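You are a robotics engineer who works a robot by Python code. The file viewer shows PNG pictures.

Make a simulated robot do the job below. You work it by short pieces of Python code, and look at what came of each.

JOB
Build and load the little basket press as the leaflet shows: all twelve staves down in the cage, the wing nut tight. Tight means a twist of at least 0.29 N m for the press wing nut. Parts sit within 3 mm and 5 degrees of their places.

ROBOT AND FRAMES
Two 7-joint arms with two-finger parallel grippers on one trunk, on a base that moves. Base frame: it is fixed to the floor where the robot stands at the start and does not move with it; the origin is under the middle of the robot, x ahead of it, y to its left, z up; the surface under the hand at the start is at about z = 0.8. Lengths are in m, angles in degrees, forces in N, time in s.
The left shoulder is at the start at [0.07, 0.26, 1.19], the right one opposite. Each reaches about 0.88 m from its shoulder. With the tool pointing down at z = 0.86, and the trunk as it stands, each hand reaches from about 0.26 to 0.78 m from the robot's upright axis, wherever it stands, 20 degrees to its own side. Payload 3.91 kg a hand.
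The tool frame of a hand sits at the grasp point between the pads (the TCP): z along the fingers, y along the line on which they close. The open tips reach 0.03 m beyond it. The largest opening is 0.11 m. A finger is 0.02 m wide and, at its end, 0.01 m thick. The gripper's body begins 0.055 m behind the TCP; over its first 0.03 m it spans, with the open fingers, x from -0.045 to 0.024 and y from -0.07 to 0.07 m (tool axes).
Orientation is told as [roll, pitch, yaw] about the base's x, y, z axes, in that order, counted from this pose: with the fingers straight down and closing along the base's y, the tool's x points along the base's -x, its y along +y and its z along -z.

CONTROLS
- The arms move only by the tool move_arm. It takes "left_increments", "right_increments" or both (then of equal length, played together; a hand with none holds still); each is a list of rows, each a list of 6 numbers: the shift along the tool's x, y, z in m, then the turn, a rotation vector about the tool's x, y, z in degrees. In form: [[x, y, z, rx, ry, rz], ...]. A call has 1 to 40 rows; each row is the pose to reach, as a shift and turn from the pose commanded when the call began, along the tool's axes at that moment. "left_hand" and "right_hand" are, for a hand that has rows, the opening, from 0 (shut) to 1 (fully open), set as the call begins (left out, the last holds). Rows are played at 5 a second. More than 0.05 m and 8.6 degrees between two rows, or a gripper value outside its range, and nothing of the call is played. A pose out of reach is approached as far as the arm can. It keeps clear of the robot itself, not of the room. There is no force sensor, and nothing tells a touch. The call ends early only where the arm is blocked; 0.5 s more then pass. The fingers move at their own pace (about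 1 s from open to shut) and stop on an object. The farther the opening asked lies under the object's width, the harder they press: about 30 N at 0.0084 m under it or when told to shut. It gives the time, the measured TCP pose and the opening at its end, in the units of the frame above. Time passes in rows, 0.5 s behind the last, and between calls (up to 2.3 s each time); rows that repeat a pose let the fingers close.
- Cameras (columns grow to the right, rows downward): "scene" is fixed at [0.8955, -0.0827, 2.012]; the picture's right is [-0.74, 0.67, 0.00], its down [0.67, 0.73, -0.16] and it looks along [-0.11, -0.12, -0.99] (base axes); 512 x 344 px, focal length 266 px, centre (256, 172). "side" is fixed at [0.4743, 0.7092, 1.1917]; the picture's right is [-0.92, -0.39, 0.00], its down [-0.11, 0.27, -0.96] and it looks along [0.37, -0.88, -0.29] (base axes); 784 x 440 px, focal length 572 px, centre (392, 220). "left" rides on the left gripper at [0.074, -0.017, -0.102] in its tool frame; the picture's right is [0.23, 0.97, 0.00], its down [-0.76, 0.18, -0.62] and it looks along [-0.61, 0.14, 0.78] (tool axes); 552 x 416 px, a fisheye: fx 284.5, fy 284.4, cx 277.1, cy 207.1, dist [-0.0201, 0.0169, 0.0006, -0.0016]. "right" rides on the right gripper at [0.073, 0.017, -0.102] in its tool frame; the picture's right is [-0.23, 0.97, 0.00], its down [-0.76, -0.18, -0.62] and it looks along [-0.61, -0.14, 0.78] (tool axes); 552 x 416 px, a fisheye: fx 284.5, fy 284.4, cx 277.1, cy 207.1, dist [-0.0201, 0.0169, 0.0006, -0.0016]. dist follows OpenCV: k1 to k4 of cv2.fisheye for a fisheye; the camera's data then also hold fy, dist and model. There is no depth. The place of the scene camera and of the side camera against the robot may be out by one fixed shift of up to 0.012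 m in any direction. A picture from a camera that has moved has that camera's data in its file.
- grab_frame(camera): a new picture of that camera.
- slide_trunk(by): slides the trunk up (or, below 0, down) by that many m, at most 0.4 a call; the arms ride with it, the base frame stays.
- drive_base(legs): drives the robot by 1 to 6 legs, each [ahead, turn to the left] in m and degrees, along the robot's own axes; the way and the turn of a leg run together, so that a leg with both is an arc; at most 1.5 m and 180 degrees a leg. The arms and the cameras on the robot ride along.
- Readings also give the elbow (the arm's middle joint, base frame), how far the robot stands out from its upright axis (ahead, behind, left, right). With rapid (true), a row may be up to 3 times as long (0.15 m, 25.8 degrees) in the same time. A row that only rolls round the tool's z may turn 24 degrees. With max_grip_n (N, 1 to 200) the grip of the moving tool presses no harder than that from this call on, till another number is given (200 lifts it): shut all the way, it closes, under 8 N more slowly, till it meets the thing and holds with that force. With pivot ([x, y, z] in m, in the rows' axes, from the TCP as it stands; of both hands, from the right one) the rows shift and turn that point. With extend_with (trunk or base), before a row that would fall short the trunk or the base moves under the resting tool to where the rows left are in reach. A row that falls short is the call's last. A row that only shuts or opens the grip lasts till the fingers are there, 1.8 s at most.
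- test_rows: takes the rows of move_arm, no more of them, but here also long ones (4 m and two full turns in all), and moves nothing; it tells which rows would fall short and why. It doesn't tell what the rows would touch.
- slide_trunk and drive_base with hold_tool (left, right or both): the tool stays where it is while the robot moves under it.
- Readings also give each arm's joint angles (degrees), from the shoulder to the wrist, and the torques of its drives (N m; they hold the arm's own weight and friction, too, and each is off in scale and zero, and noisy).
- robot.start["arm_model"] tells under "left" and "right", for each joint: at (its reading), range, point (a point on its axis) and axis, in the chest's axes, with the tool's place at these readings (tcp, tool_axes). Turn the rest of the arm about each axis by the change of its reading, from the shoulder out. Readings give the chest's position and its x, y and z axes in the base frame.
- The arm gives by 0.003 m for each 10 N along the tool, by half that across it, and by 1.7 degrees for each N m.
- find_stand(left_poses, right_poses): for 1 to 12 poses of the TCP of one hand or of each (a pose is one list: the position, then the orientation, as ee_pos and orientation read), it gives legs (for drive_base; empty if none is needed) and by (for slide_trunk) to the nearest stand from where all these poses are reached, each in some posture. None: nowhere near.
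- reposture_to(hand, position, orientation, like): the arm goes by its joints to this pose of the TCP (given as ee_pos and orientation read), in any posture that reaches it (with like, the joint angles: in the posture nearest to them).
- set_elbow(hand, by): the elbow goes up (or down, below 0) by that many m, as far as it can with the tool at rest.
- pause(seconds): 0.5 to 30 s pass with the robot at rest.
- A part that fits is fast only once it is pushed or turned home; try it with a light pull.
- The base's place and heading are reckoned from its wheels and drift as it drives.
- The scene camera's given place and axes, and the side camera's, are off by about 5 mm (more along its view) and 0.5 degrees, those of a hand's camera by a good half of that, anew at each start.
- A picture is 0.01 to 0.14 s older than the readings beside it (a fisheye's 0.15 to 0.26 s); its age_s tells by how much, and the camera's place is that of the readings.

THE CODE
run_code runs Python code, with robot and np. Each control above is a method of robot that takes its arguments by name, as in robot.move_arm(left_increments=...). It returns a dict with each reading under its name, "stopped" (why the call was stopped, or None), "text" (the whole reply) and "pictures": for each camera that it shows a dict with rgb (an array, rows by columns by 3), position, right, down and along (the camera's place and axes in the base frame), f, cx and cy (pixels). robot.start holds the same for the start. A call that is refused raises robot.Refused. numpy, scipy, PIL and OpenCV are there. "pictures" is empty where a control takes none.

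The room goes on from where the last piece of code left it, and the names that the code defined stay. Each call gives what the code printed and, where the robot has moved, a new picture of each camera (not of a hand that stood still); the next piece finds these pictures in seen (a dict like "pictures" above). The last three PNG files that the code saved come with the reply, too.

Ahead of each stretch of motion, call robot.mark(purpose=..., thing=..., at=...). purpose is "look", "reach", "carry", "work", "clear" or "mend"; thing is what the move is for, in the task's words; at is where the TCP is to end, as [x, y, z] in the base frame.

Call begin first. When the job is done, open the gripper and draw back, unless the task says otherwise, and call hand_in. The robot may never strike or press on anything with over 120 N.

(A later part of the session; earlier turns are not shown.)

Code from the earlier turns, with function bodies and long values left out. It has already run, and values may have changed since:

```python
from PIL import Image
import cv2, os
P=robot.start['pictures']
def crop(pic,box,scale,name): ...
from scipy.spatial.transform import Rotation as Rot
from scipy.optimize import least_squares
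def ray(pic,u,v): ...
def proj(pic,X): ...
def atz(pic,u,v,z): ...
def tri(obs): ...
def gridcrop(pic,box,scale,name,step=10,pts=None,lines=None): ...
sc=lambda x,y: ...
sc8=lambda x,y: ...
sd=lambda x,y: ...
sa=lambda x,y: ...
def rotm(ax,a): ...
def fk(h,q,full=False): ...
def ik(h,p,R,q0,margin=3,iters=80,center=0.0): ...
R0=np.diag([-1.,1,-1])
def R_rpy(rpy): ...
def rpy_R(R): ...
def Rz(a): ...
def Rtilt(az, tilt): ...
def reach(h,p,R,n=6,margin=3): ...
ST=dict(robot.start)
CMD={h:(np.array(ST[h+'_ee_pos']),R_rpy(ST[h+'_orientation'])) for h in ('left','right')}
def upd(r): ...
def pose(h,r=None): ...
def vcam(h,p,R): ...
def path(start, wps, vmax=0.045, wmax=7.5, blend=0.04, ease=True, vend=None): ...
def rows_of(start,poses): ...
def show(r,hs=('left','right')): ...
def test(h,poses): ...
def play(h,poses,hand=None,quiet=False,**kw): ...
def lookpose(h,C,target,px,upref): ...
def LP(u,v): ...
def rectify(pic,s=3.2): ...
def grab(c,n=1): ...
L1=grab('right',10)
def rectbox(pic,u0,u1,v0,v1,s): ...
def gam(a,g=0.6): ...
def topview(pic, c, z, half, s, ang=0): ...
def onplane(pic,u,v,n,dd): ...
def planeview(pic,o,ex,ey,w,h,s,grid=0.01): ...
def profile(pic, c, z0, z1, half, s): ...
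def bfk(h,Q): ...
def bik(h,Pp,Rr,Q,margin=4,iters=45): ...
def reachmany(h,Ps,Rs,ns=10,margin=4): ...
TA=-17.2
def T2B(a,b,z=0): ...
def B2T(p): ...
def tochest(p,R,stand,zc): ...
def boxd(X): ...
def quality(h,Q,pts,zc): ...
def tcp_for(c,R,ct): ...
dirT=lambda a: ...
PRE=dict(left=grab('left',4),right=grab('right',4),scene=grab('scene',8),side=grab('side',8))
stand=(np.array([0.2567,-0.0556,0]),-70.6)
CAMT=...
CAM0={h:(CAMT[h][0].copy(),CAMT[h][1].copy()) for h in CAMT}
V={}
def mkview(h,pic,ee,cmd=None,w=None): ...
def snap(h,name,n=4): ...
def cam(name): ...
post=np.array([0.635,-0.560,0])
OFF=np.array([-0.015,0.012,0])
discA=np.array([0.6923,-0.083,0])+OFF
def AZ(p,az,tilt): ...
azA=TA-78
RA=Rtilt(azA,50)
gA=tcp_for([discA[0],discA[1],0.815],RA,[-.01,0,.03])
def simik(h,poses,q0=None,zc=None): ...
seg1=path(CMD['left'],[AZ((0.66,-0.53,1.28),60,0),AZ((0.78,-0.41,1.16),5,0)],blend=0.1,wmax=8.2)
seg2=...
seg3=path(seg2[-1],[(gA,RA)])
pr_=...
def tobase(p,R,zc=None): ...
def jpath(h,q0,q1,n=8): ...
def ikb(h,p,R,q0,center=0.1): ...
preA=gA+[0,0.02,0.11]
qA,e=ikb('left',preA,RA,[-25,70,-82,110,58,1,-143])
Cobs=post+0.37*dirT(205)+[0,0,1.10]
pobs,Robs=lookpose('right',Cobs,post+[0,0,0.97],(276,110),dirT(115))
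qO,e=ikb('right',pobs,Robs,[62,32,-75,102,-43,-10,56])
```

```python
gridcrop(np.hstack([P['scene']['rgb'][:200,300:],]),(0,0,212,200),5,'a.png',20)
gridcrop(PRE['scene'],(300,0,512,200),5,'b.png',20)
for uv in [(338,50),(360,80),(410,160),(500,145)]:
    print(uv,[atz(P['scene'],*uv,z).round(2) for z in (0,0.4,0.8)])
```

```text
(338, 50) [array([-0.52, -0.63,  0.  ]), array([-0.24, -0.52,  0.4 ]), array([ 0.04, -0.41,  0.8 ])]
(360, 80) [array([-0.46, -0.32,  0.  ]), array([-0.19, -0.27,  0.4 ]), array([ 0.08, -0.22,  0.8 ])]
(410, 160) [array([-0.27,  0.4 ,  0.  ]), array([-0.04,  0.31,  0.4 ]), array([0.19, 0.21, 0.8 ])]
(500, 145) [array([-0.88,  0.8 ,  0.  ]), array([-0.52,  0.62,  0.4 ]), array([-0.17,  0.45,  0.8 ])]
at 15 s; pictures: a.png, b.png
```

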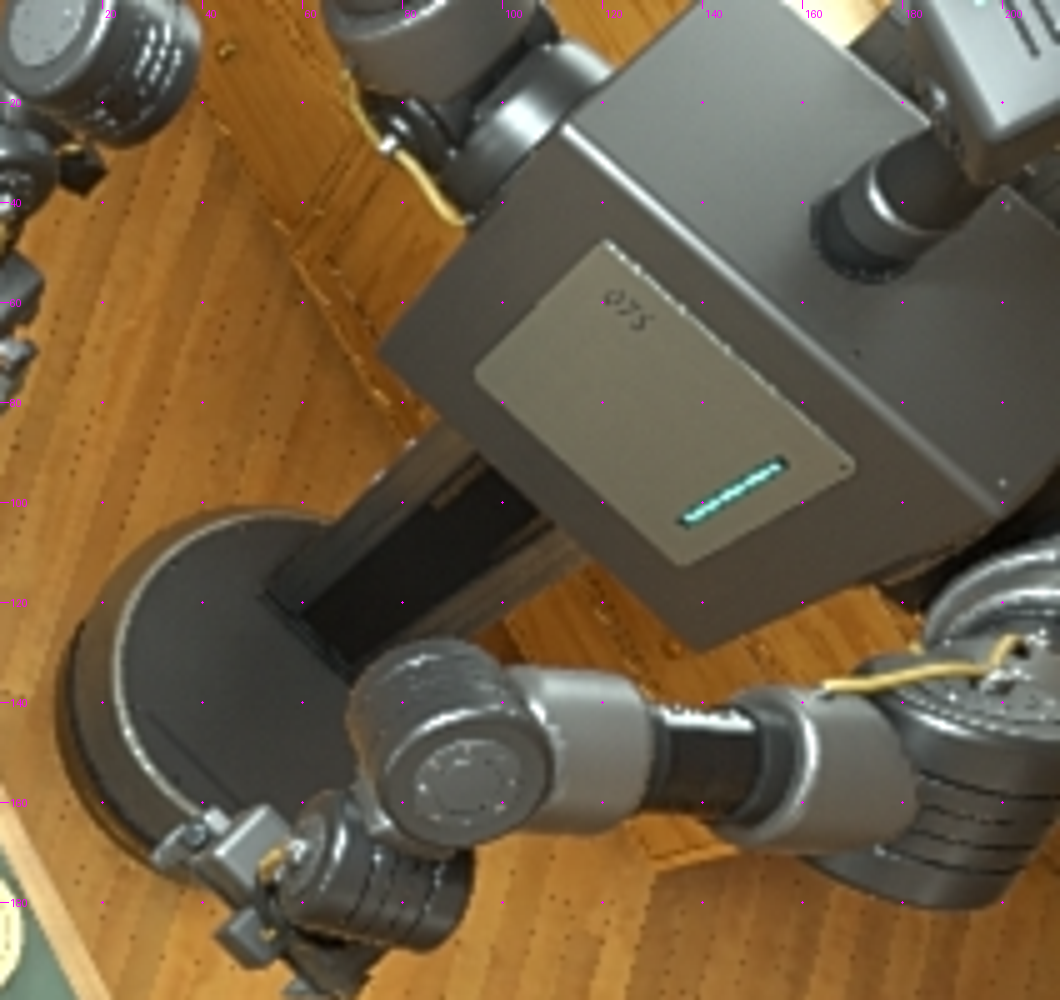

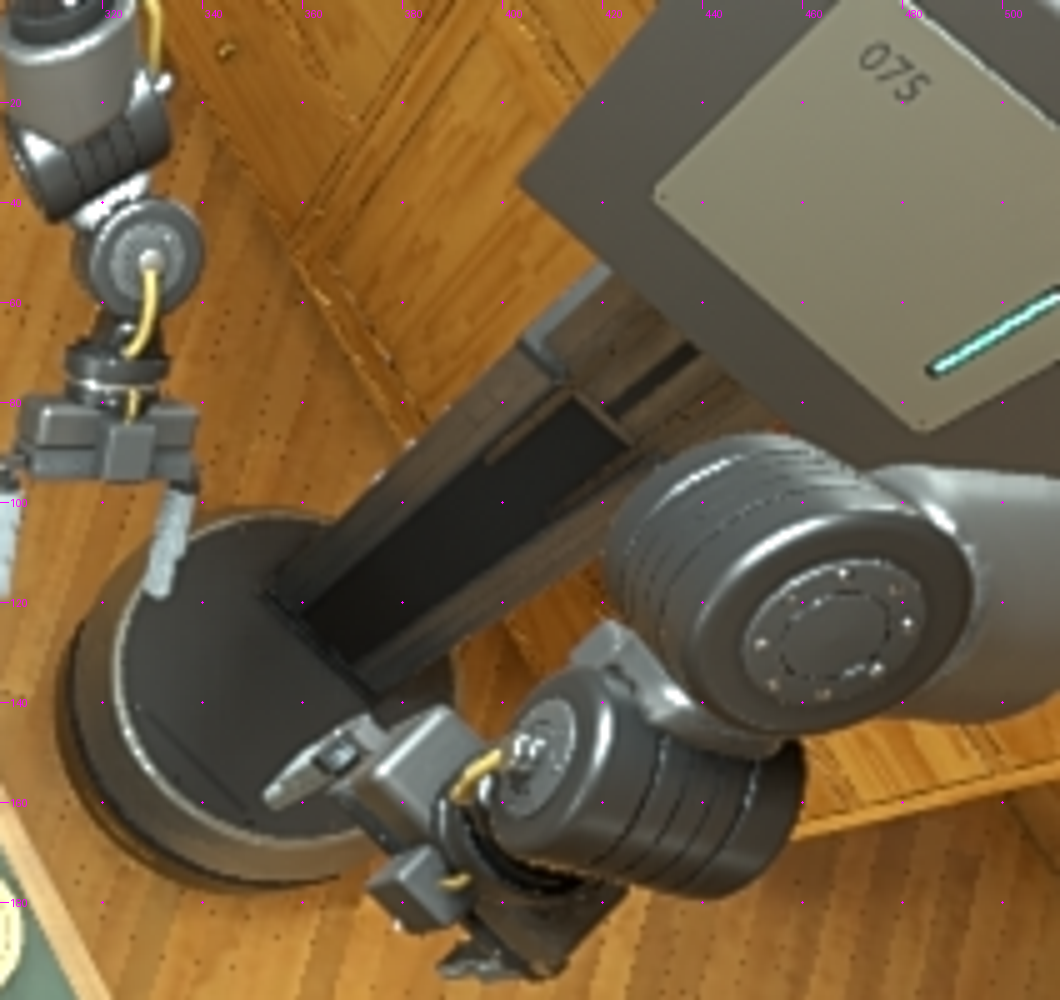

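```python
def repo(h,p,R,like):
    r=upd(robot.reposture_to(hand=h,position=list(map(float,p)),orientation=list(map(float,rpy_R(R))),like=list(map(float,like))))
    CMD[h]=(np.array(p),R); show(r,(h,)); print(r[h+'_elbow'],r['chest position']); return r
robot.mark(purpose='look',thing='press post',at=list(pobs))
repo('right',pobs,Robs,qO)
cR=snap('right','R1',6)
robot.mark(purpose='reach',thing='first press disc',at=list(gA))
r=play('left',seg1,hand=0.62)
cL=snap('left','L1',6)
```

```text
t=20.0 stopped=None
 right p=[ 0.393  -0.5938  1.0946] rpy=[-15.9, -50.0, 28.7] w=0.1098 err mm=[-0.5 -0.7 -0.8] deg=[ 0.1 -0.1  0.2]
   q=[61.7, 32.7, -70.7, 96.7, -47.5, -1.3, 48.3] tq=[21.58, 1.69, 8.17, 2.8, 1.61, 0.51, -0.03]
[-0.0375, -0.5467, 1.2523] [0.256, -0.0546, 1.3991]
t=23.6 stopped=None
 left p=[ 0.7801 -0.408   1.1615] rpy=[0.0, -0.3, -174.9] w=0.0679 err mm=[0.1 2.  1.5] deg=[-0.   0.3  0.1]
   q=[115.4, 46.2, -127.5, 104.5, -67.7, 12.5, 40.8] tq=[18.87, -5.05, 6.27, -0.66, -0.12, -0.13, -0.15]
at 24 s; pictures: scene, right, left, side
```

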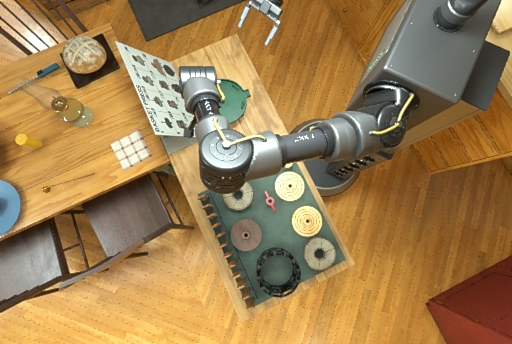

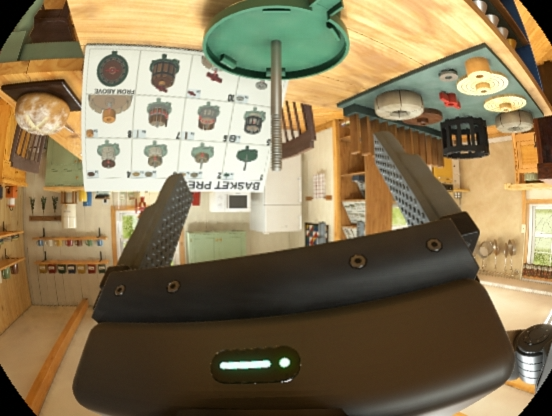

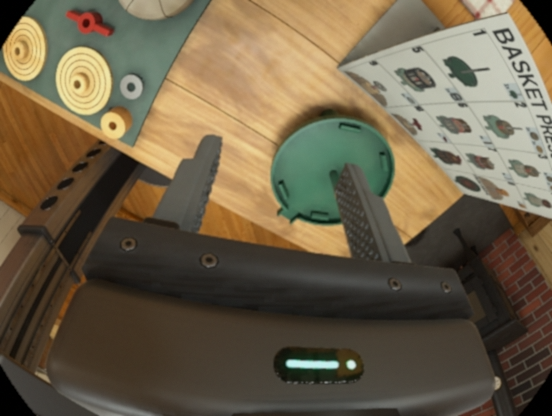

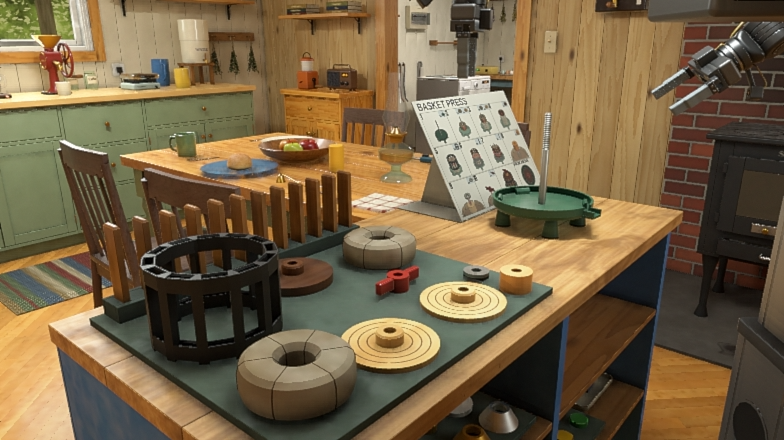

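```python
preA=gA+[0,0.01,0.14]
qA,e=ikb('left',preA,RA,[-25,70,-82,110,58,1,-143]); print(qA,e)
jpath('left',ST['left_joint angles'],qA)
r=repo('left',preA,RA,qA)
cL=snap('left','L2',6)
```

```text
[ -30.4656   80.6128  -85.8614  126.1035   65.0211    2.3522 -149.8015] 5.757561017370764e-07
0.00 [ 0.78  -0.409  1.161] z axis [-0.01  0.   -1.  ] elbow [ 0.85 -0.2   1.51] wrist [ 0.78 -0.41  1.35]
0.12 [ 0.699 -0.388  1.057] z axis [-0.32 -0.02 -0.95] elbow [ 0.87 -0.19  1.42] wrist [ 0.76 -0.38  1.24]
0.25 [ 0.625 -0.35   0.992] z axis [-0.58 -0.09 -0.81] elbow [ 0.88 -0.16  1.34] wrist [ 0.73 -0.33  1.15]
0.38 [ 0.573 -0.307  0.959] z axis [-0.73 -0.22 -0.65] elbow [ 0.88 -0.11  1.29] wrist [ 0.71 -0.27  1.08]
0.50 [ 0.549 -0.264  0.944] z axis [-0.75 -0.4  -0.53] elbow [ 0.87 -0.05  1.25] wrist [ 0.69 -0.19  1.04]
0.62 [ 0.555 -0.217  0.94 ] z axis [-0.67 -0.58 -0.47] elbow [0.87 0.02 1.24] wrist [ 0.68 -0.11  1.03]
0.75 [ 0.583 -0.165  0.943] z axis [-0.5  -0.71 -0.5 ] elbow [0.86 0.07 1.26] wrist [ 0.68 -0.03  1.04]
0.88 [ 0.627 -0.106  0.956] z axis [-0.29 -0.77 -0.56] elbow [0.86 0.11 1.29] wrist [0.68 0.04 1.06]
1.00 [ 0.679 -0.045  0.982] z axis [-0.07 -0.76 -0.64] elbow [0.86 0.13 1.32] wrist [0.69 0.1  1.1 ]
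t=28.9 stopped=None
 left p=[ 0.6789 -0.0439  0.9833] rpy=[0.1, 49.9, 84.9] w=0.0679 err mm=[0.1 0.6 1.4] deg=[0.1 0.1 0. ]
   q=[-28.6, 81.1, -88.1, 126.4, 65.5, 2.5, -149.6] tq=[-3.49, 13.39, -3.03, 4.88, 0.96, 0.31, -0.18]
[0.8601, 0.1287, 1.3218] [0.2565, -0.0544, 1.4011]
at 29 s; pictures: scene, left, side
```

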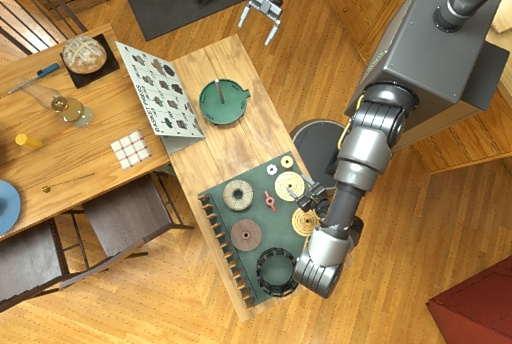

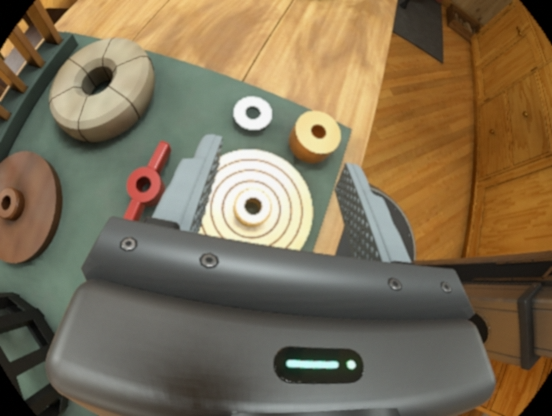

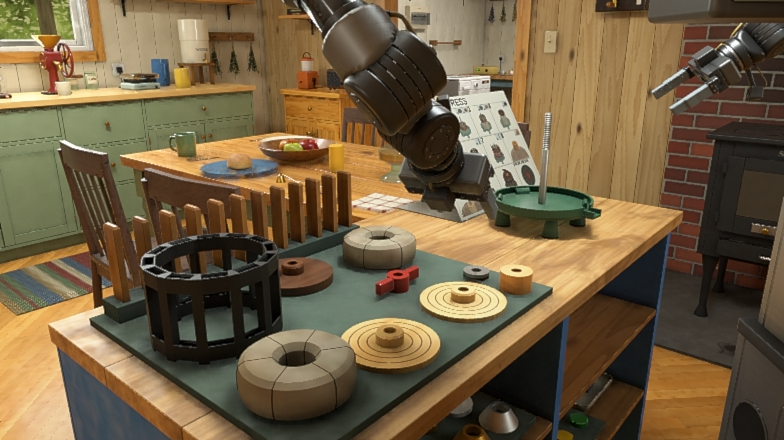

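```python
from scipy.ndimage import map_coordinates, gaussian_filter
from PIL import ImageDraw
def circ(c,r,n=48,a0=0,a1=360,R=None):
    a=np.radians(np.linspace(a0,a1,n,endpoint=(a1-a0<360))); X=np.c_[r*np.cos(a),r*np.sin(a),0*a]
    return np.array(c)+(X if R is None else X@R.T)
def samp(img,uv):
    if img.ndim==2: return map_coordinates(img,[uv[...,1],uv[...,0]],order=3,mode='nearest',prefilter=False)
    return np.stack([samp(img[...,k],uv) for k in range(3)],-1)
from scipy.ndimage import spline_filter
def prep(pic,s=0.5,gray=False):
    a=pic['rgb'].astype(float)
    if gray: return spline_filter(gaussian_filter(a.mean(2),s))
    return np.stack([spline_filter(gaussian_filter(a[...,k],s)) for k in range(3)],-1)
def normals(uv,closed=True):
    t=(np.roll(uv,-1,0)-np.roll(uv,1,0)) if closed else np.gradient(uv,axis=0)
    t/=np.linalg.norm(t,axis=1)[:,None]+1e-12; return np.c_[t[:,1],-t[:,0]]
def findhole(pic,c,r,pol=1,search=8):
    # pol=1: dark inside; returns the pixel of the centre, radius scale and score
    g=prep(pic,0.5,True); uv=proj(pic,circ(c,r,32)); c0=proj(pic,c); nn=normals(uv); nn*=np.sign(((uv-c0)*nn).sum(1))[:,None]
    def score(dx,dy,s):
        q=c0+(uv-c0)*s+np.stack([dx,dy],-1)[...,None,:]
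        d=pol*(samp(g,q+0.6*nn)-samp(g,q-0.6*nn)); return np.sign(d)*np.sqrt(np.abs(d))
    gx,gy=np.meshgrid(np.arange(-search,search+.1,.5),np.arange(-search,search+.1,.5)); S=score(gx,gy,1).mean(-1); i=np.unravel_index(S.argmax(),S.shape)
    from scipy.optimize import minimize
    o=minimize(lambda x:-score(np.array(x[0]),np.array(x[1]),x[2]).mean()+5*(x[2]-1)**2,[gx[i],gy[i],1],method='Nelder-Mead',options=dict(initial_simplex=np.array([gx[i],gy[i],1])+np.r_[np.zeros((1,3)),np.diag([.4,.4,.05])],xatol=.01,fatol=1e-4))
    return c0+o.x[:2],o.x[2],-o.fun,c0+(uv-c0)*o.x[2]+o.x[:2]
def sheet(items,name,half=16,scale=5,ncol=9):
    n=len(items); W=2*half*scale; im=Image.new('RGB',(W*ncol,W*((n+ncol-1)//ncol)))
    for k,(lab,rgb,c,curve) in enumerate(items):
        x0,y0=int(round(c[0]))-half,int(round(c[1]))-half
        t=Image.fromarray(rgb.astype(np.uint8)).crop((x0,y0,x0+2*half,y0+2*half)).resize((W,W),Image.BICUBIC); d=ImageDraw.Draw(t)
        for u,v in np.vstack([curve,[c]]): X=(u-x0+.5)*scale;Y=(v-y0+.5)*scale; d.ellipse([X-1,Y-1,X+1,Y+1],fill=(0,255,255))
        d.text((2,2),lab,fill=(255,0,255)); im.paste(t,((k%ncol)*W,(k//ncol)*W))
    im.save(name)
V['pL']=mkview('left',P['left'],pose('left',robot.start),None,0.1099); V['pR']=mkview('right',P['right'],pose('right',robot.start),None,0.1098)
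V['qL']=mkview('left',PRE['left'],(np.array([0.5905,0.0515,1.3644]),R0),None,0.1099); V['qR']=mkview('right',PRE['right'],(np.array([0.4796,-0.1987,1.1309]),R_rpy([-15.5,-49.1,63.2])),None,0.1098)
V['lf']=mkview('right',L1,(np.array([0.7138,-0.6378,1.0859]),R_rpy([0.9,-29.9,2.1])),None,0.1098)
FIX={'scene':PRE['scene'],'side':PRE['side']}
FE={'spacer':([0.6288,-0.1711,0.8407],0.0083,1),'washer':([0.7008,-0.1926,0.8225],0.0083,1),'discA':([0.6923,-0.083,0.8325],0.0083,1),'discB':([0.7437,0.0819,0.8319],0.0083,1),
    'nut':([0.805,-0.0932,0.8353],0.0083,1),'plate':([0.9807,-0.0549,0.8425],0.0083,1),'ptop':([0.6544,-0.5714,1.0515],0.006,-1)}
vis={'scene':'spacer washer discA discB nut plate ptop','side':'spacer washer discA discB nut plate','pL':'spacer washer discA discB','pR':'spacer discA discB','qL':'spacer washer discA discB nut plate',
 'qR':'discA discB nut plate','lf':'plate','L0':'ptop','R0':'washer','L1':'spacer washer discA discB nut','L2':'spacer washer discA nut plate','R1':'washer'}
OBS={};items=[]
for vn,fs in vis.items():
    pic=FIX[vn] if vn in FIX else cam(vn); off=np.zeros(3) if vn in FIX else (np.array([-0.007,0.012,-0.003]) if vn in('pL','pR','qL','qR','lf') else np.array([-0.015,0.012,0.003]))
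    for f in fs.split():
        c,rr,pol=FE[f]; uv,s,scv,cur=findhole(pic,np.array(c)+off,rr,pol,3 if vn in FIX else 8)
        OBS[(vn,f)]=uv; items.append(('%s %s %.2f %.1f'%(vn,f,s,scv),pic['rgb'],uv,cur))
sheet(items,'a.png')
```

```text
at 29 s; pictures: a.png
```

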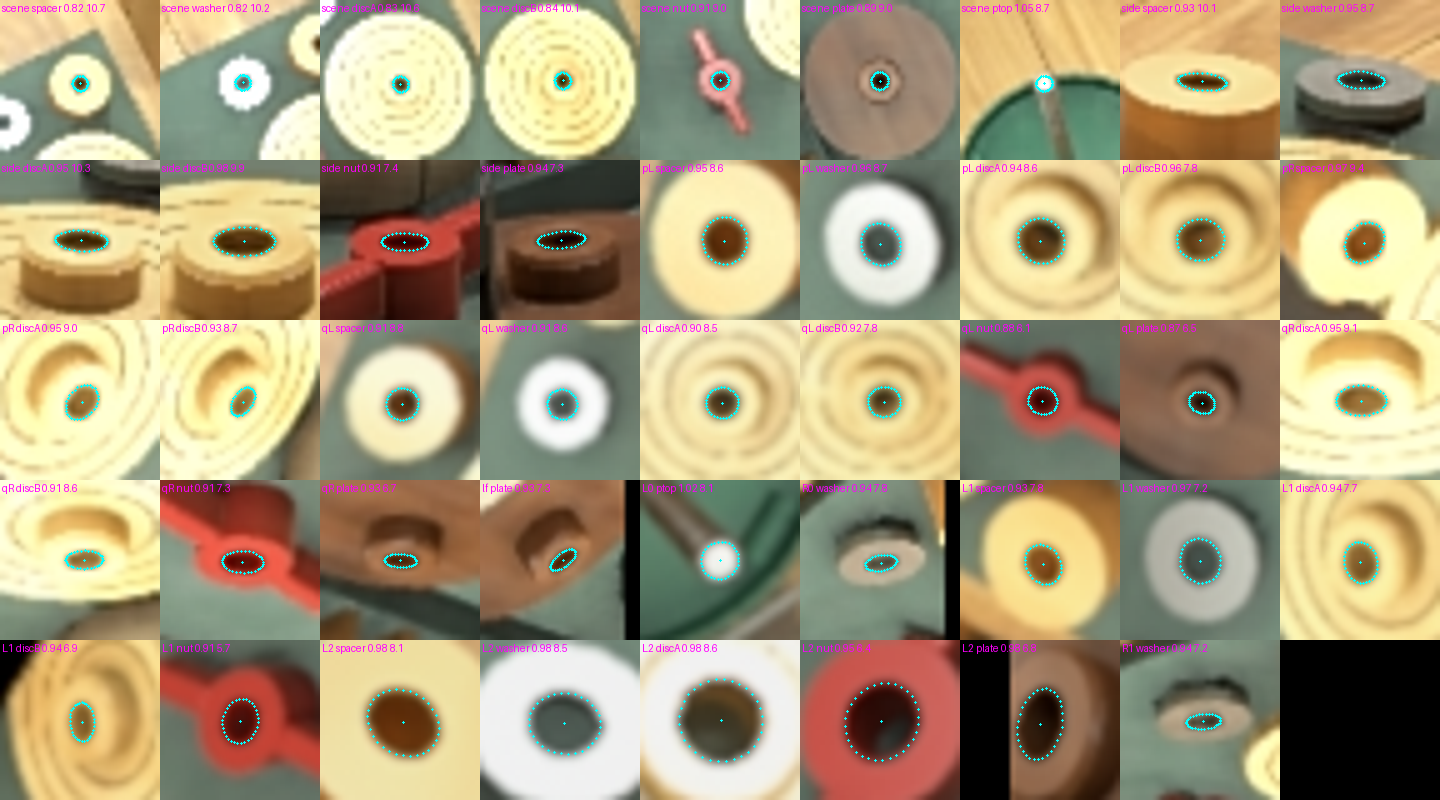

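```python
def edges(pic,X,w=3,closed=False,pol=0,img=None,bias=0.15,nn=None):
    # strongest edge near each projected point, along the curve's normal
    g=img if img is not None else prep(pic,0.5)
    uv=proj(pic,X); nn=normals(uv,closed) if nn is None else nn
    ts=np.arange(-w,w+1e-6,0.125); q=uv[:,None]+ts[None,:,None]*nn[:,None]
    tt=np.c_[-nn[:,1],nn[:,0]][:,None]
    d=sum(samp(g,q+0.4*nn[:,None]+k*tt)-samp(g,q-0.4*nn[:,None]+k*tt) for k in(-.7,0,.7))/3/0.8
    if d.ndim==2: d=d[...,None]
    m=np.linalg.norm(d,axis=-1)/np.sqrt(d.shape[-1])
    if pol: m=m*(np.sign(d.sum(-1))==pol)
    pk=np.zeros_like(m,bool); pk[:,1:-1]=(m[:,1:-1]>=m[:,2:])&(m[:,1:-1]>=m[:,:-2])
    sc_=m*pk*(1-bias*(ts/w)**2); i=sc_.argmax(1); st=(m*pk)[np.arange(len(i)),i]
    return uv+ts[i][:,None]*nn,nn,st
def toolcam(name):
    v=V[name]; c=vcam(v['h'],np.zeros(3),np.eye(3)); c['rgb']=v['rgb']; return c
def line(a,b,n=10): return np.linspace(np.array(a,float),np.array(b,float),n)
def fingerlines(w,hw=0.01,zt=0.03):
    L={}
    for s in(-1,1):
        L['far%d'%s]=line([-hw,s*w/2,zt-0.004],[-hw,s*w/2,-0.012])
        L['near%d'%s]=line([hw,s*w/2,zt-0.004],[hw,s*w/2,-0.03])
        L['tip%d'%s]=line([-hw+0.003,s*w/2,zt],[hw-0.003,s*w/2,zt],6)
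        L['end%d'%s]=line([hw,s*(w/2+0.002),zt],[hw,s*(w/2+0.007),zt],4)
    return L
ims=[]
for vn in ('L0','L2'):
    c=toolcam(vn); L=fingerlines(V[vn]['w'])
    gridcrop(c,(130,110,440,270),4.5,'t.png',20,lines=[proj(c,x) for x in L.values()]); ims.append(np.array(Image.open('t.png')))
Image.fromarray(np.vstack(ims)).save('a.png'); os.remove('t.png')
gridcrop(cam('R1'),(190,0,370,190),6,'b.png',20)
gridcrop(cam('L1'),(260,30,440,240),6,'c.png',20)
```

```text
at 29 s; pictures: a.png, b.png, c.png
```

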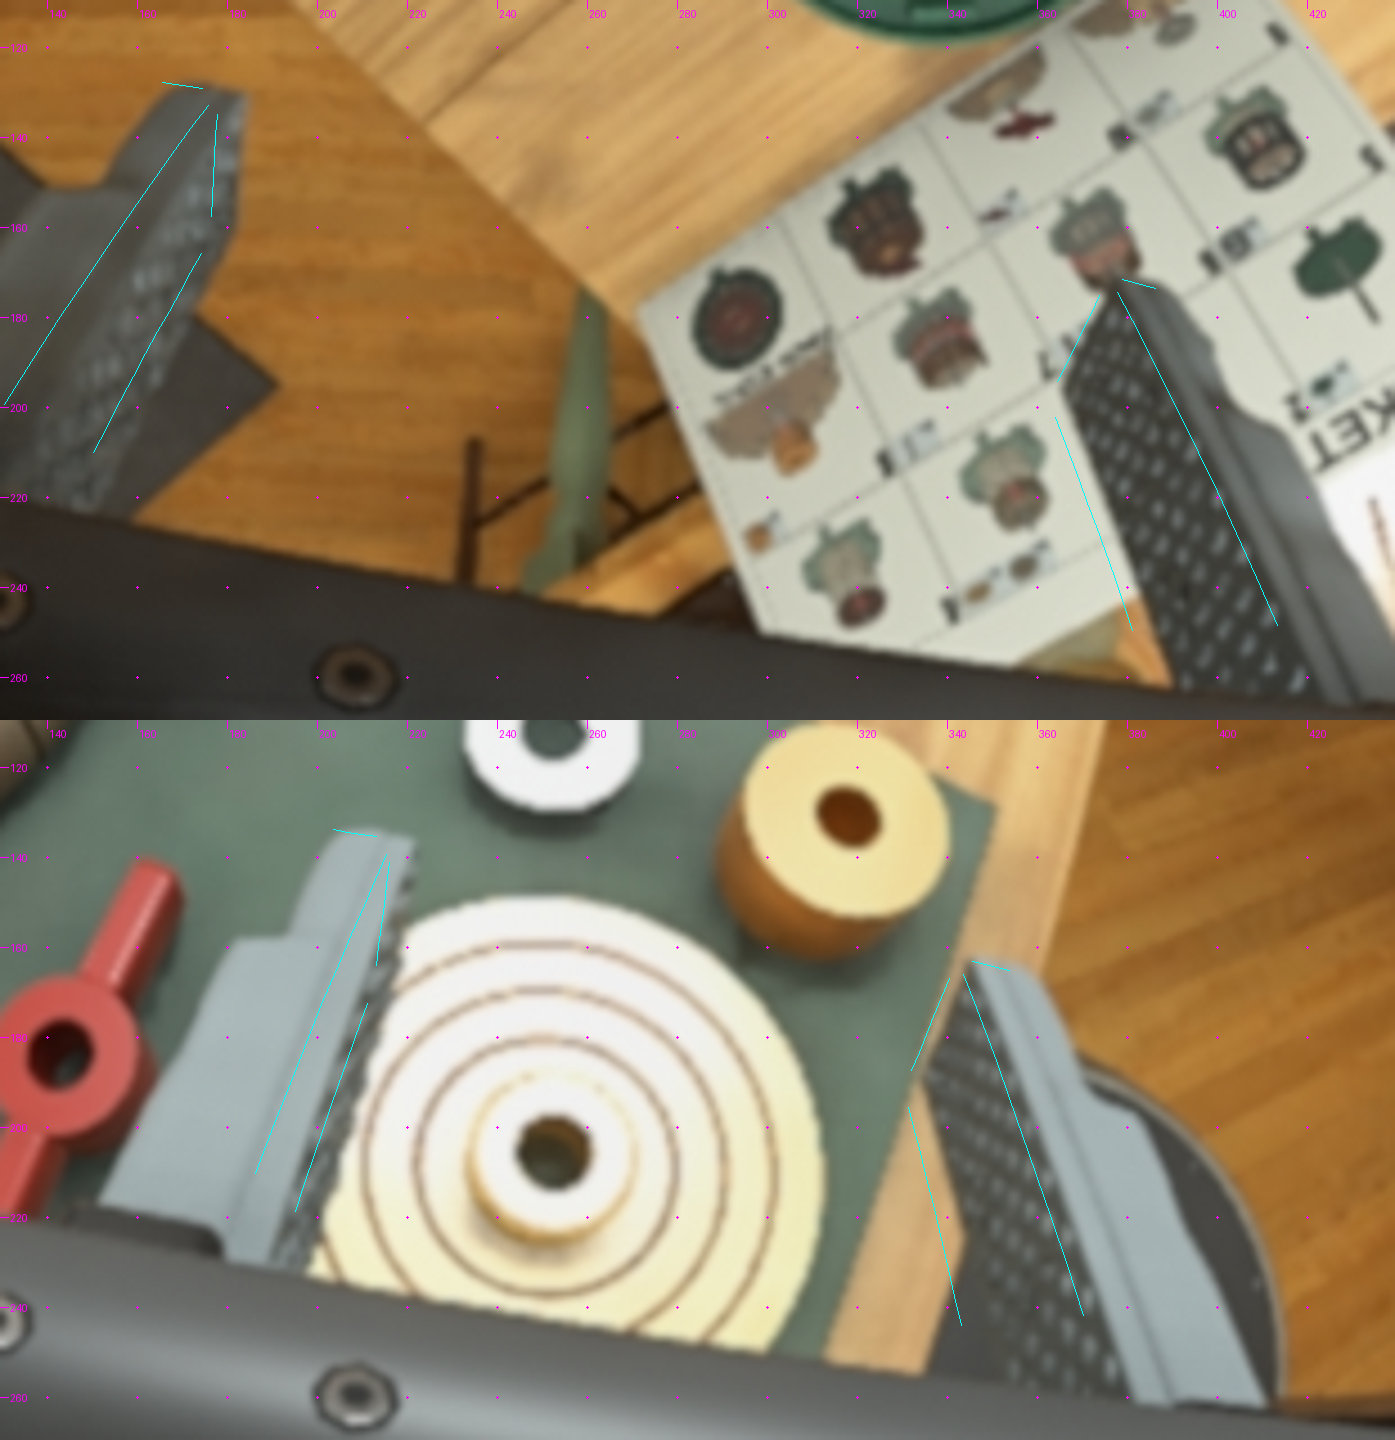

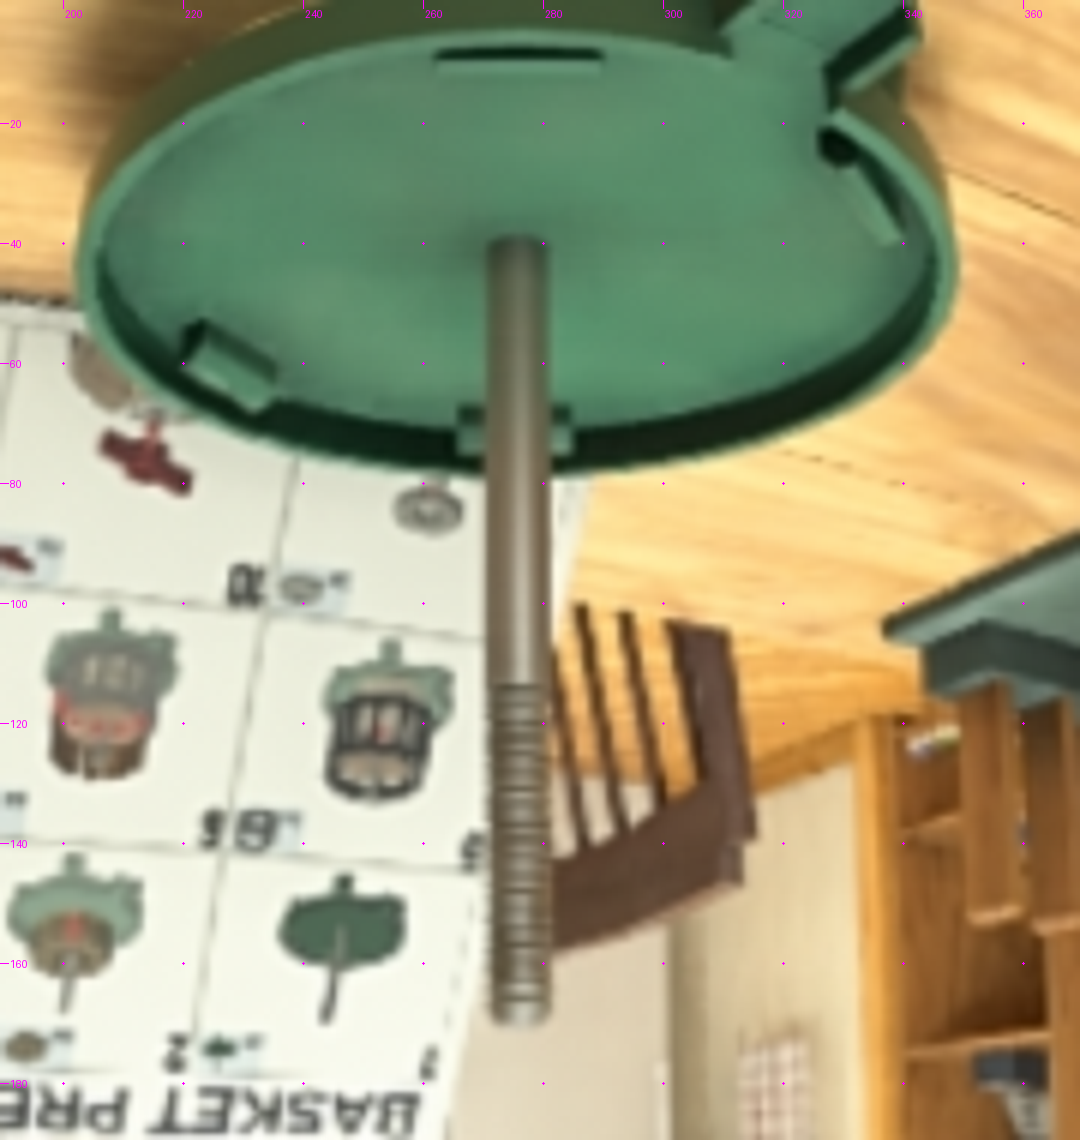

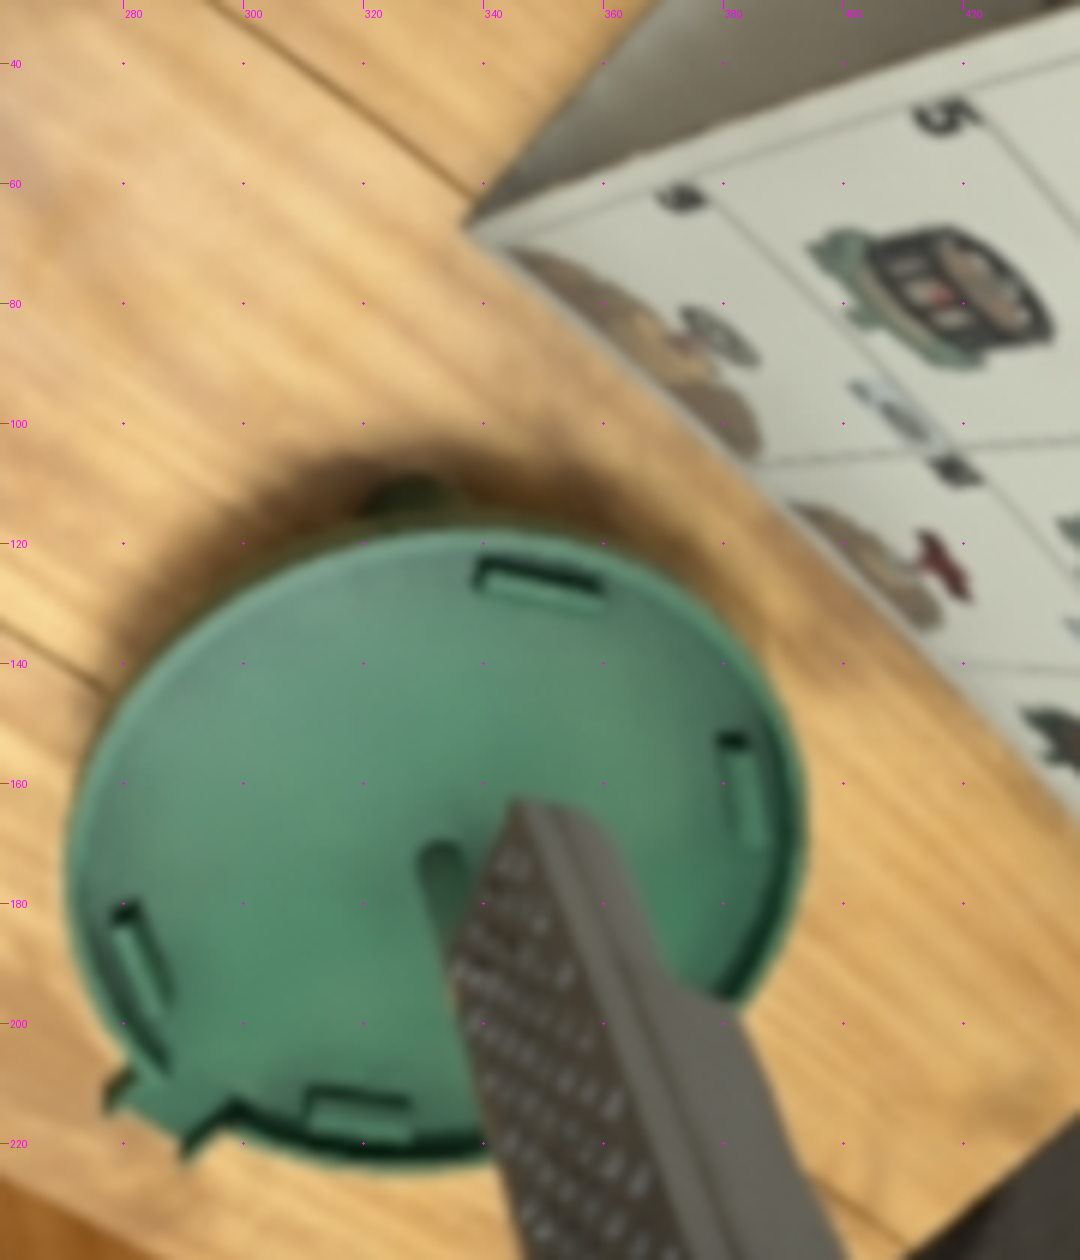

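```python
OBS.update({('R1','ptop'):(276.2,169.5),('R1','pbase'):(275.2,41.3),('L1','pbase'):(333.0,173.2),('L0','pbase'):(337.7,72.7),('R0','pbase'):(377.2,65.2),('pR','pbase'):(203.5,195.7),
 ('side','pbase'):(541.2,202.8),('side','ptop'):(547.6,112.5),('scene','pbase'):(222.4,101.8)})
FO=[('left',0.1099,1,-1,(184.6,130.2)),('left',0.1099,-1,-1,(182.4,161.9)),('left',0.1099,1,1,(377.1,171.3)),('left',0.1099,-1,1,(365.5,197.9)),
    ('left',0.0679,1,-1,(221.7,136.2)),('left',0.0679,-1,-1,(217.7,168.4)),('left',0.0679,1,1,(344.2,162.8)),('left',0.0679,-1,1,(333.7,189.1)),
    ('right',0.1098,1,-1,(80+607/6-.5,100+438/6-.5)),('right',0.1098,-1,-1,(80+682/6-.5,100+585/6-.5)),('right',0.1098,1,1,(350+141/6-.5,90+260/6-.5)),('right',0.1098,-1,1,(350+151/6-.5,90+435/6-.5))]
PTS={k:np.array(v[0])+[-0.015,0.012,0] for k,v in FE.items()}; PTS['pbase']=np.array([0.635,-0.56,0.855])
EP0=('pL','pR','qL','qR','lf')
def rv(v): return Rot.from_rotvec(v).as_matrix()
def mkcam(base,pos,B):
    c=dict(base); c.update(position=pos,right=B[:,0],down=B[:,1],along=B[:,2]); return c
def ba(verbose=True):
    global CAMT
    vs=sorted({k[0] for k in OBS if k[0] not in FIX}); fs=sorted({k[1] for k in OBS})
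    def unpack(x):
        i=0; he={}
        for h in('left','right'): he[h]=(CAM0[h][0]+x[i:i+3]*0.0025,rv(x[i+3:i+6]*np.radians(0.25))@CAM0[h][1]); i+=6
        ep=x[i:i+3]*[0.015,0.015,1.5]; i+=3; hw=0.01+x[i]*0.002; zt=0.03+x[i+1]*0.003; i+=2
        cs={};tp={}
        for n in FIX:
            f=FIX[n]; cs[n]=mkcam(f,f['position']+x[i:i+3]*0.012,rv(x[i+3:i+6]*np.radians(0.8))@np.array([f['right'],f['down'],f['along']]).T); i+=6
        for n in vs:
            v=V[n]; p=v['p']+x[i:i+3]*0.0006; R=rv(x[i+3:i+6]*np.radians(0.08))@v['R']; i+=6
            if n in EP0: p=Rz(ep[2])@p+[ep[0],ep[1],0]; R=Rz(ep[2])@R
            t,A=he[v['h']]; cs[n]=mkcam(P[v['h']],p+R@t,R@A); tp[n]=(p,R)
        X={f:PTS[f]+x[i+3*k:i+3*k+3]*0.01 for k,f in enumerate(fs)}
        return he,ep,hw,zt,cs,X,i,tp
    def res(x):
        he,ep,hw,zt,cs,X,i,tp=unpack(x); r=[x[:i]]
        for (n,f),uv in OBS.items(): r.append((proj(cs[n],X[f])-uv)/(0.6 if f=='pbase' else 0.2))
        for h,w,sx,sy,uv in FO: r.append((proj(mkcam(P[h],*he[h]),[sx*hw,sy*w/2,zt])-uv)/0.6)
        r.append((X['ptop']-X['pbase'])[:2]/0.0002); r.append([(X['discA'][2]-X['discB'][2])/0.0002])
        return np.concatenate(r)
    n=17+6*len(FIX)+6*len(vs)+3*len(fs)
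    o=least_squares(res,np.zeros(n),loss='soft_l1',f_scale=2)
    he,ep,hw,zt,cs,X,i,tp=unpack(o.x); sd_=np.sqrt(np.diag(np.linalg.inv(o.jac.T@o.jac)))
    if verbose:
        for k,h in enumerate(he): print(h,'dt mm',(he[h][0]-CAM0[h][0])*1000,'+-',sd_[6*k:6*k+3]*2.5,'drot',o.x[6*k+3:6*k+6]*0.25,'+-',sd_[6*k+3:6*k+6]*.25)
        print('epoch',ep,'hw',hw,'zt',zt,sd_[15:17]*[2,3],'cost',o.cost,len(OBS))
        for k,f in enumerate(fs): print(f,X[f],sd_[i+3*k:i+3*k+3]*10)
        print([(k,np.round(proj(cs[k[0]],X[k[1]])-uv,1)) for k,uv in OBS.items() if np.abs(proj(cs[k[0]],X[k[1]])-uv).max()>0.5])
        print([np.round(proj(mkcam(P[h],*he[h]),[sx*hw,sy*w/2,zt])-uv,1) for h,w,sx,sy,uv in FO])
    return he,cs,X,hw,zt,tp
he,CS,XP,HW,ZT,TP=ba()
```

```text
left dt mm [ 0.7086 -3.6514 -3.244 ] +- [0.361  0.2967 1.1104] drot [-0.3803  0.0556 -0.1041] +- [0.0719 0.0862 0.0873]
right dt mm [ 4.5703 -0.5671 -4.7768] +- [0.4225 0.335  1.0111] drot [-0.4215 -0.0137 -0.1885] +- [0.075  0.109  0.0771]
epoch [-0.0029  0.0029 -0.195 ] hw 0.009545058465314695 zt 0.02943563709616452 [0.1336 1.0596] cost 36.85675540567166 53
discA [ 0.6789 -0.0682  0.8353] [0.6404 0.7609 0.9341]
discB [0.7312 0.0947 0.8353] [0.8543 0.9692 0.9596]
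nut [ 0.7908 -0.0798  0.8376] [0.6782 0.7761 0.9251]
pbase [ 0.6382 -0.5574  0.8491] [0.6791 0.5191 1.1026]
plate [ 0.9673 -0.0452  0.8439] [1.0082 0.935  1.0725]
ptop [ 0.6383 -0.5573  1.0498] [0.6708 0.4993 0.9379]
spacer [ 0.6155 -0.1548  0.8429] [0.5954 0.7017 0.9059]
washer [ 0.6868 -0.1774  0.8241] [0.5729 0.6543 0.89  ]
[]
[array([-0.7,  0.6]), array([-0.5, -0.5]), array([ 0.2, -0.3]), array([-0.7, -1.2]), array([0.6, 1. ]), array([ 0.2, -0.7]), array([0.6, 0. ]), array([-0.2,  1. ]), array([ 0.2, -0.4]), array([-0.1,  0.8]), array([-0.3, -0.5]), array([-0.3,  0.4])]
at 29 s; pictures: none, as the robot has not moved
```

```python
CAMT=he
for n in CS:
    CS[n]['rgb']=FIX[n]['rgb'] if n in FIX else V[n]['rgb']
def handmask(pic,h,w,uv):
    # True where the gripper itself hides the pixel
    c=vcam(h,np.zeros(3),np.eye(3)); m=np.zeros((416,552),np.uint8)
    for s in(-1,1):
        for (z0,z1,th) in((-0.056,0.003,0.0155),(0.0,ZT+0.001,0.0105)):
            X=np.array([[x,s*(w/2+y),z] for x in(-HW-.001,HW+.001) for y in(-0.001,th) for z in np.linspace(z0,z1,5)])
            cv2.fillConvexPoly(m,cv2.convexHull(proj(c,X).astype(np.int32)),1)
    poly=[(80,205),(200,231),(330,255),(462,266),(520,330),(520,416),(40,416)] if h=='left' else [(100,265),(230,253),(350,236),(470,208),(520,330),(520,416),(40,416)]
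    cv2.fillPoly(m,[np.array(poly)],1)
    m=cv2.dilate(m,np.ones((3,3),np.uint8))
    u=np.round(uv[...,0]).astype(int);v=np.round(uv[...,1]).astype(int); out=(u<2)|(u>549)|(v<2)|(v>413)|(np.hypot(u-277,v-207)>305)
    return out|(m[np.clip(v,0,415),np.clip(u,0,551)]>0)
def fitcirc(views,c,r,ws=(3,1.5),fixr=False,fixz=False,n=90,minst=4,items=None,half=None,arcs=None):
    x=np.r_[c,r].astype(float)
    for w in ws:
        E=[]
        for k,vn in enumerate(views):
            pic=CS[vn] if vn in CS else cam(vn)
            q,nn,st=edges(pic,circ(x[:3],x[3],n),w,True); ok=st>minst
            if vn in V: ok&=~handmask(pic,V[vn]['h'],V[vn]['w'],q)
            if arcs and arcs[k] is not None:
                az=np.degrees(np.arctan2(*(pic['position'][:2]-x[:2])[::-1])); da=np.abs((np.arange(n)*360/n-az+180)%360-180); ok&=(da>=arcs[k][0])&(da<=arcs[k][1])
            E.append((pic,q,nn,ok))
        def res(y):
            r_=[((proj(pic,circ(y[:3],y[3],n))-q)*nn).sum(1)[ok] for pic,q,nn,ok in E]
            return np.concatenate(r_+[[(y[3]-r)*(1e6 if fixr else 0),(y[2]-c[2])*(1e6 if fixz else 0)]])
        o=least_squares(res,x,loss='cauchy',f_scale=0.3,x_scale=1e-3); x=o.x
    if items is not None:
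        for vn,(pic,q,nn,ok) in zip(views,E): items.append((vn,pic['rgb'],proj(pic,x[:3]),q[ok]))
    return x,np.median(np.abs(o.fun)),len(o.fun)
it=[]
print('discA',fitcirc(['L2','pL','qL','L1','side'],XP['discA']-[0,0,0.018],0.068,items=it,arcs=[None,None,None,None,(90,180)]))
print('discB',fitcirc(['pL','qL','side'],XP['discB']-[0,0,0.018],0.068,items=it,arcs=[None,None,(90,180)]))
print('spacer',fitcirc(['L2','pL','L1','side'],XP['spacer'],0.027,items=it))
print('washer',fitcirc(['L2','pL','L1','side'],XP['washer'],0.022,items=it))
print('plate',fitcirc(['L2','qL','side'],XP['plate']-[0,0,0.018],0.068,items=it))
sheet(it,'a.png',half=60,scale=2,ncol=6)
print('disc bottom',fitcirc(['side'],np.r_[XP['discA'][:2],0.811],0.068,arcs=[(0,80)],fixr=True))
print('mat corner',tri([(CS['pL'],90+196/4-.5,20+40/4-.5),(CS['pR'],350+268/6-.5,90+108/6-.5),(CS['L2'],130+996/4.5-.5,110+85/4.5-.5),(CS['side'],220+1330/4-.5,210+310/4-.5)]))
```

```text
discA (array([ 0.6791, -0.0682,  0.8193,  0.0661]), np.float64(0.11225913228532822), 345)
discB (array([0.7313, 0.0947, 0.8192, 0.0662]), np.float64(0.1241413117813471), 226)
spacer (array([ 0.6156, -0.1547,  0.8429,  0.0262]), np.float64(0.1236285744257703), 362)
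washer (array([ 0.6868, -0.1774,  0.824 ,  0.0223]), np.float64(0.12077510995590854), 362)
plate (array([ 0.9671, -0.0452,  0.8278,  0.0674]), np.float64(0.131055970184835), 216)
disc bottom (array([ 0.6885, -0.1038,  0.7934,  0.068 ]), np.float64(0.09424915723230057), 42)
mat corner (array([ 0.5597, -0.1843,  0.8081]), [array([-1.6, -0.4]), array([0.8, 1. ]), array([-0. ,  0.7]), array([0.4, 1.2])])
at 29 s; pictures: a.png
```

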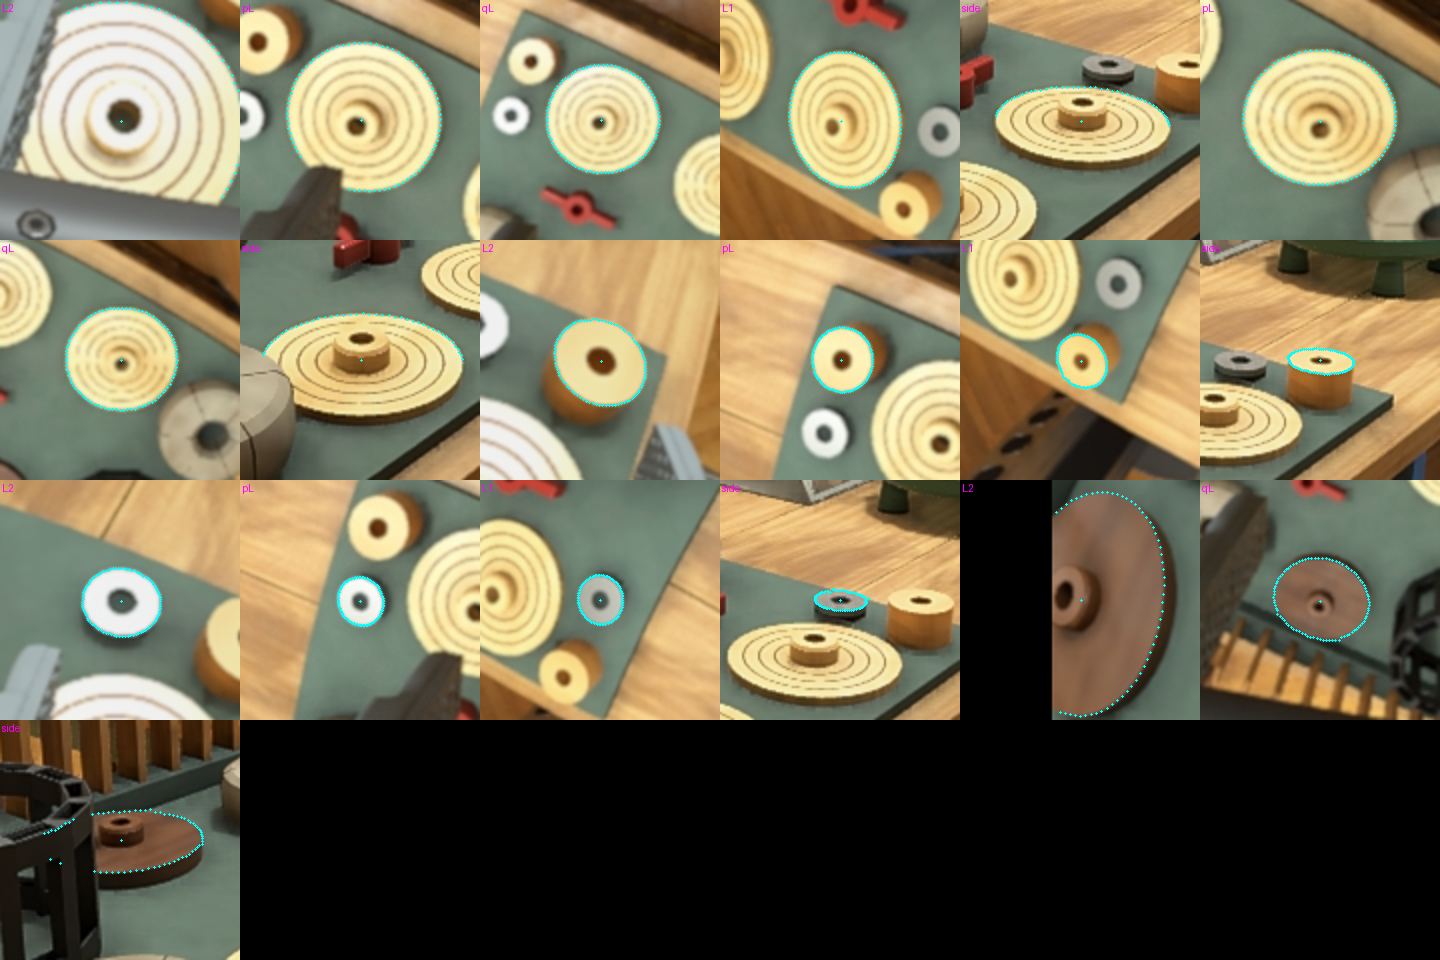

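```python
print((TP['L2'][0]-CMD['left'][0])*1000,Rot.from_matrix(TP['L2'][1]@CMD['left'][1].T).as_rotvec(degrees=True))
HW=0.0096; ZT=0.0295
gA=tcp_for([0.679,-0.0682,0.8210],RA,[-HW,0,ZT])
gA=gA-np.array([0,0.0005,0.0008])
pp=path(CMD['left'],[(gA,RA)],vmax=0.035,vend=0.2)
print(len(pp),test('left',pp))
r=play('left',pp)
cL=snap('left','L3',4)
x,e,n=fitcirc(['L3'],[0.679,-0.0682,0.8353],0.008,fixz=True); print(x,e,n)
v=V['L3']; print('corner',v['p']+v['R']@[-HW,0,ZT])
```

```text
[-0.6054  0.0077 -0.2693] [ 0.0188  0.2027 -0.0822]
7 every row is in reach
t=30.5 stopped=None
 left p=[ 0.6811 -0.0514  0.8471] rpy=[0.0, 49.9, 84.8] w=0.0679 err mm=[0.6 0.9 0.6] deg=[ 0.1 -0.   0. ]
   q=[-23.6, 64.6, -80.4, 99.5, 54.7, 3.4, -138.5] tq=[-3.2, 13.27, -1.3, 3.68, 0.91, 0.14, -0.13]
[ 0.6797 -0.0678  0.8353  0.0082] 0.10089987063913891 92
corner [ 0.6797 -0.0678  0.8202]
at 31 s; pictures: scene, left, side
```

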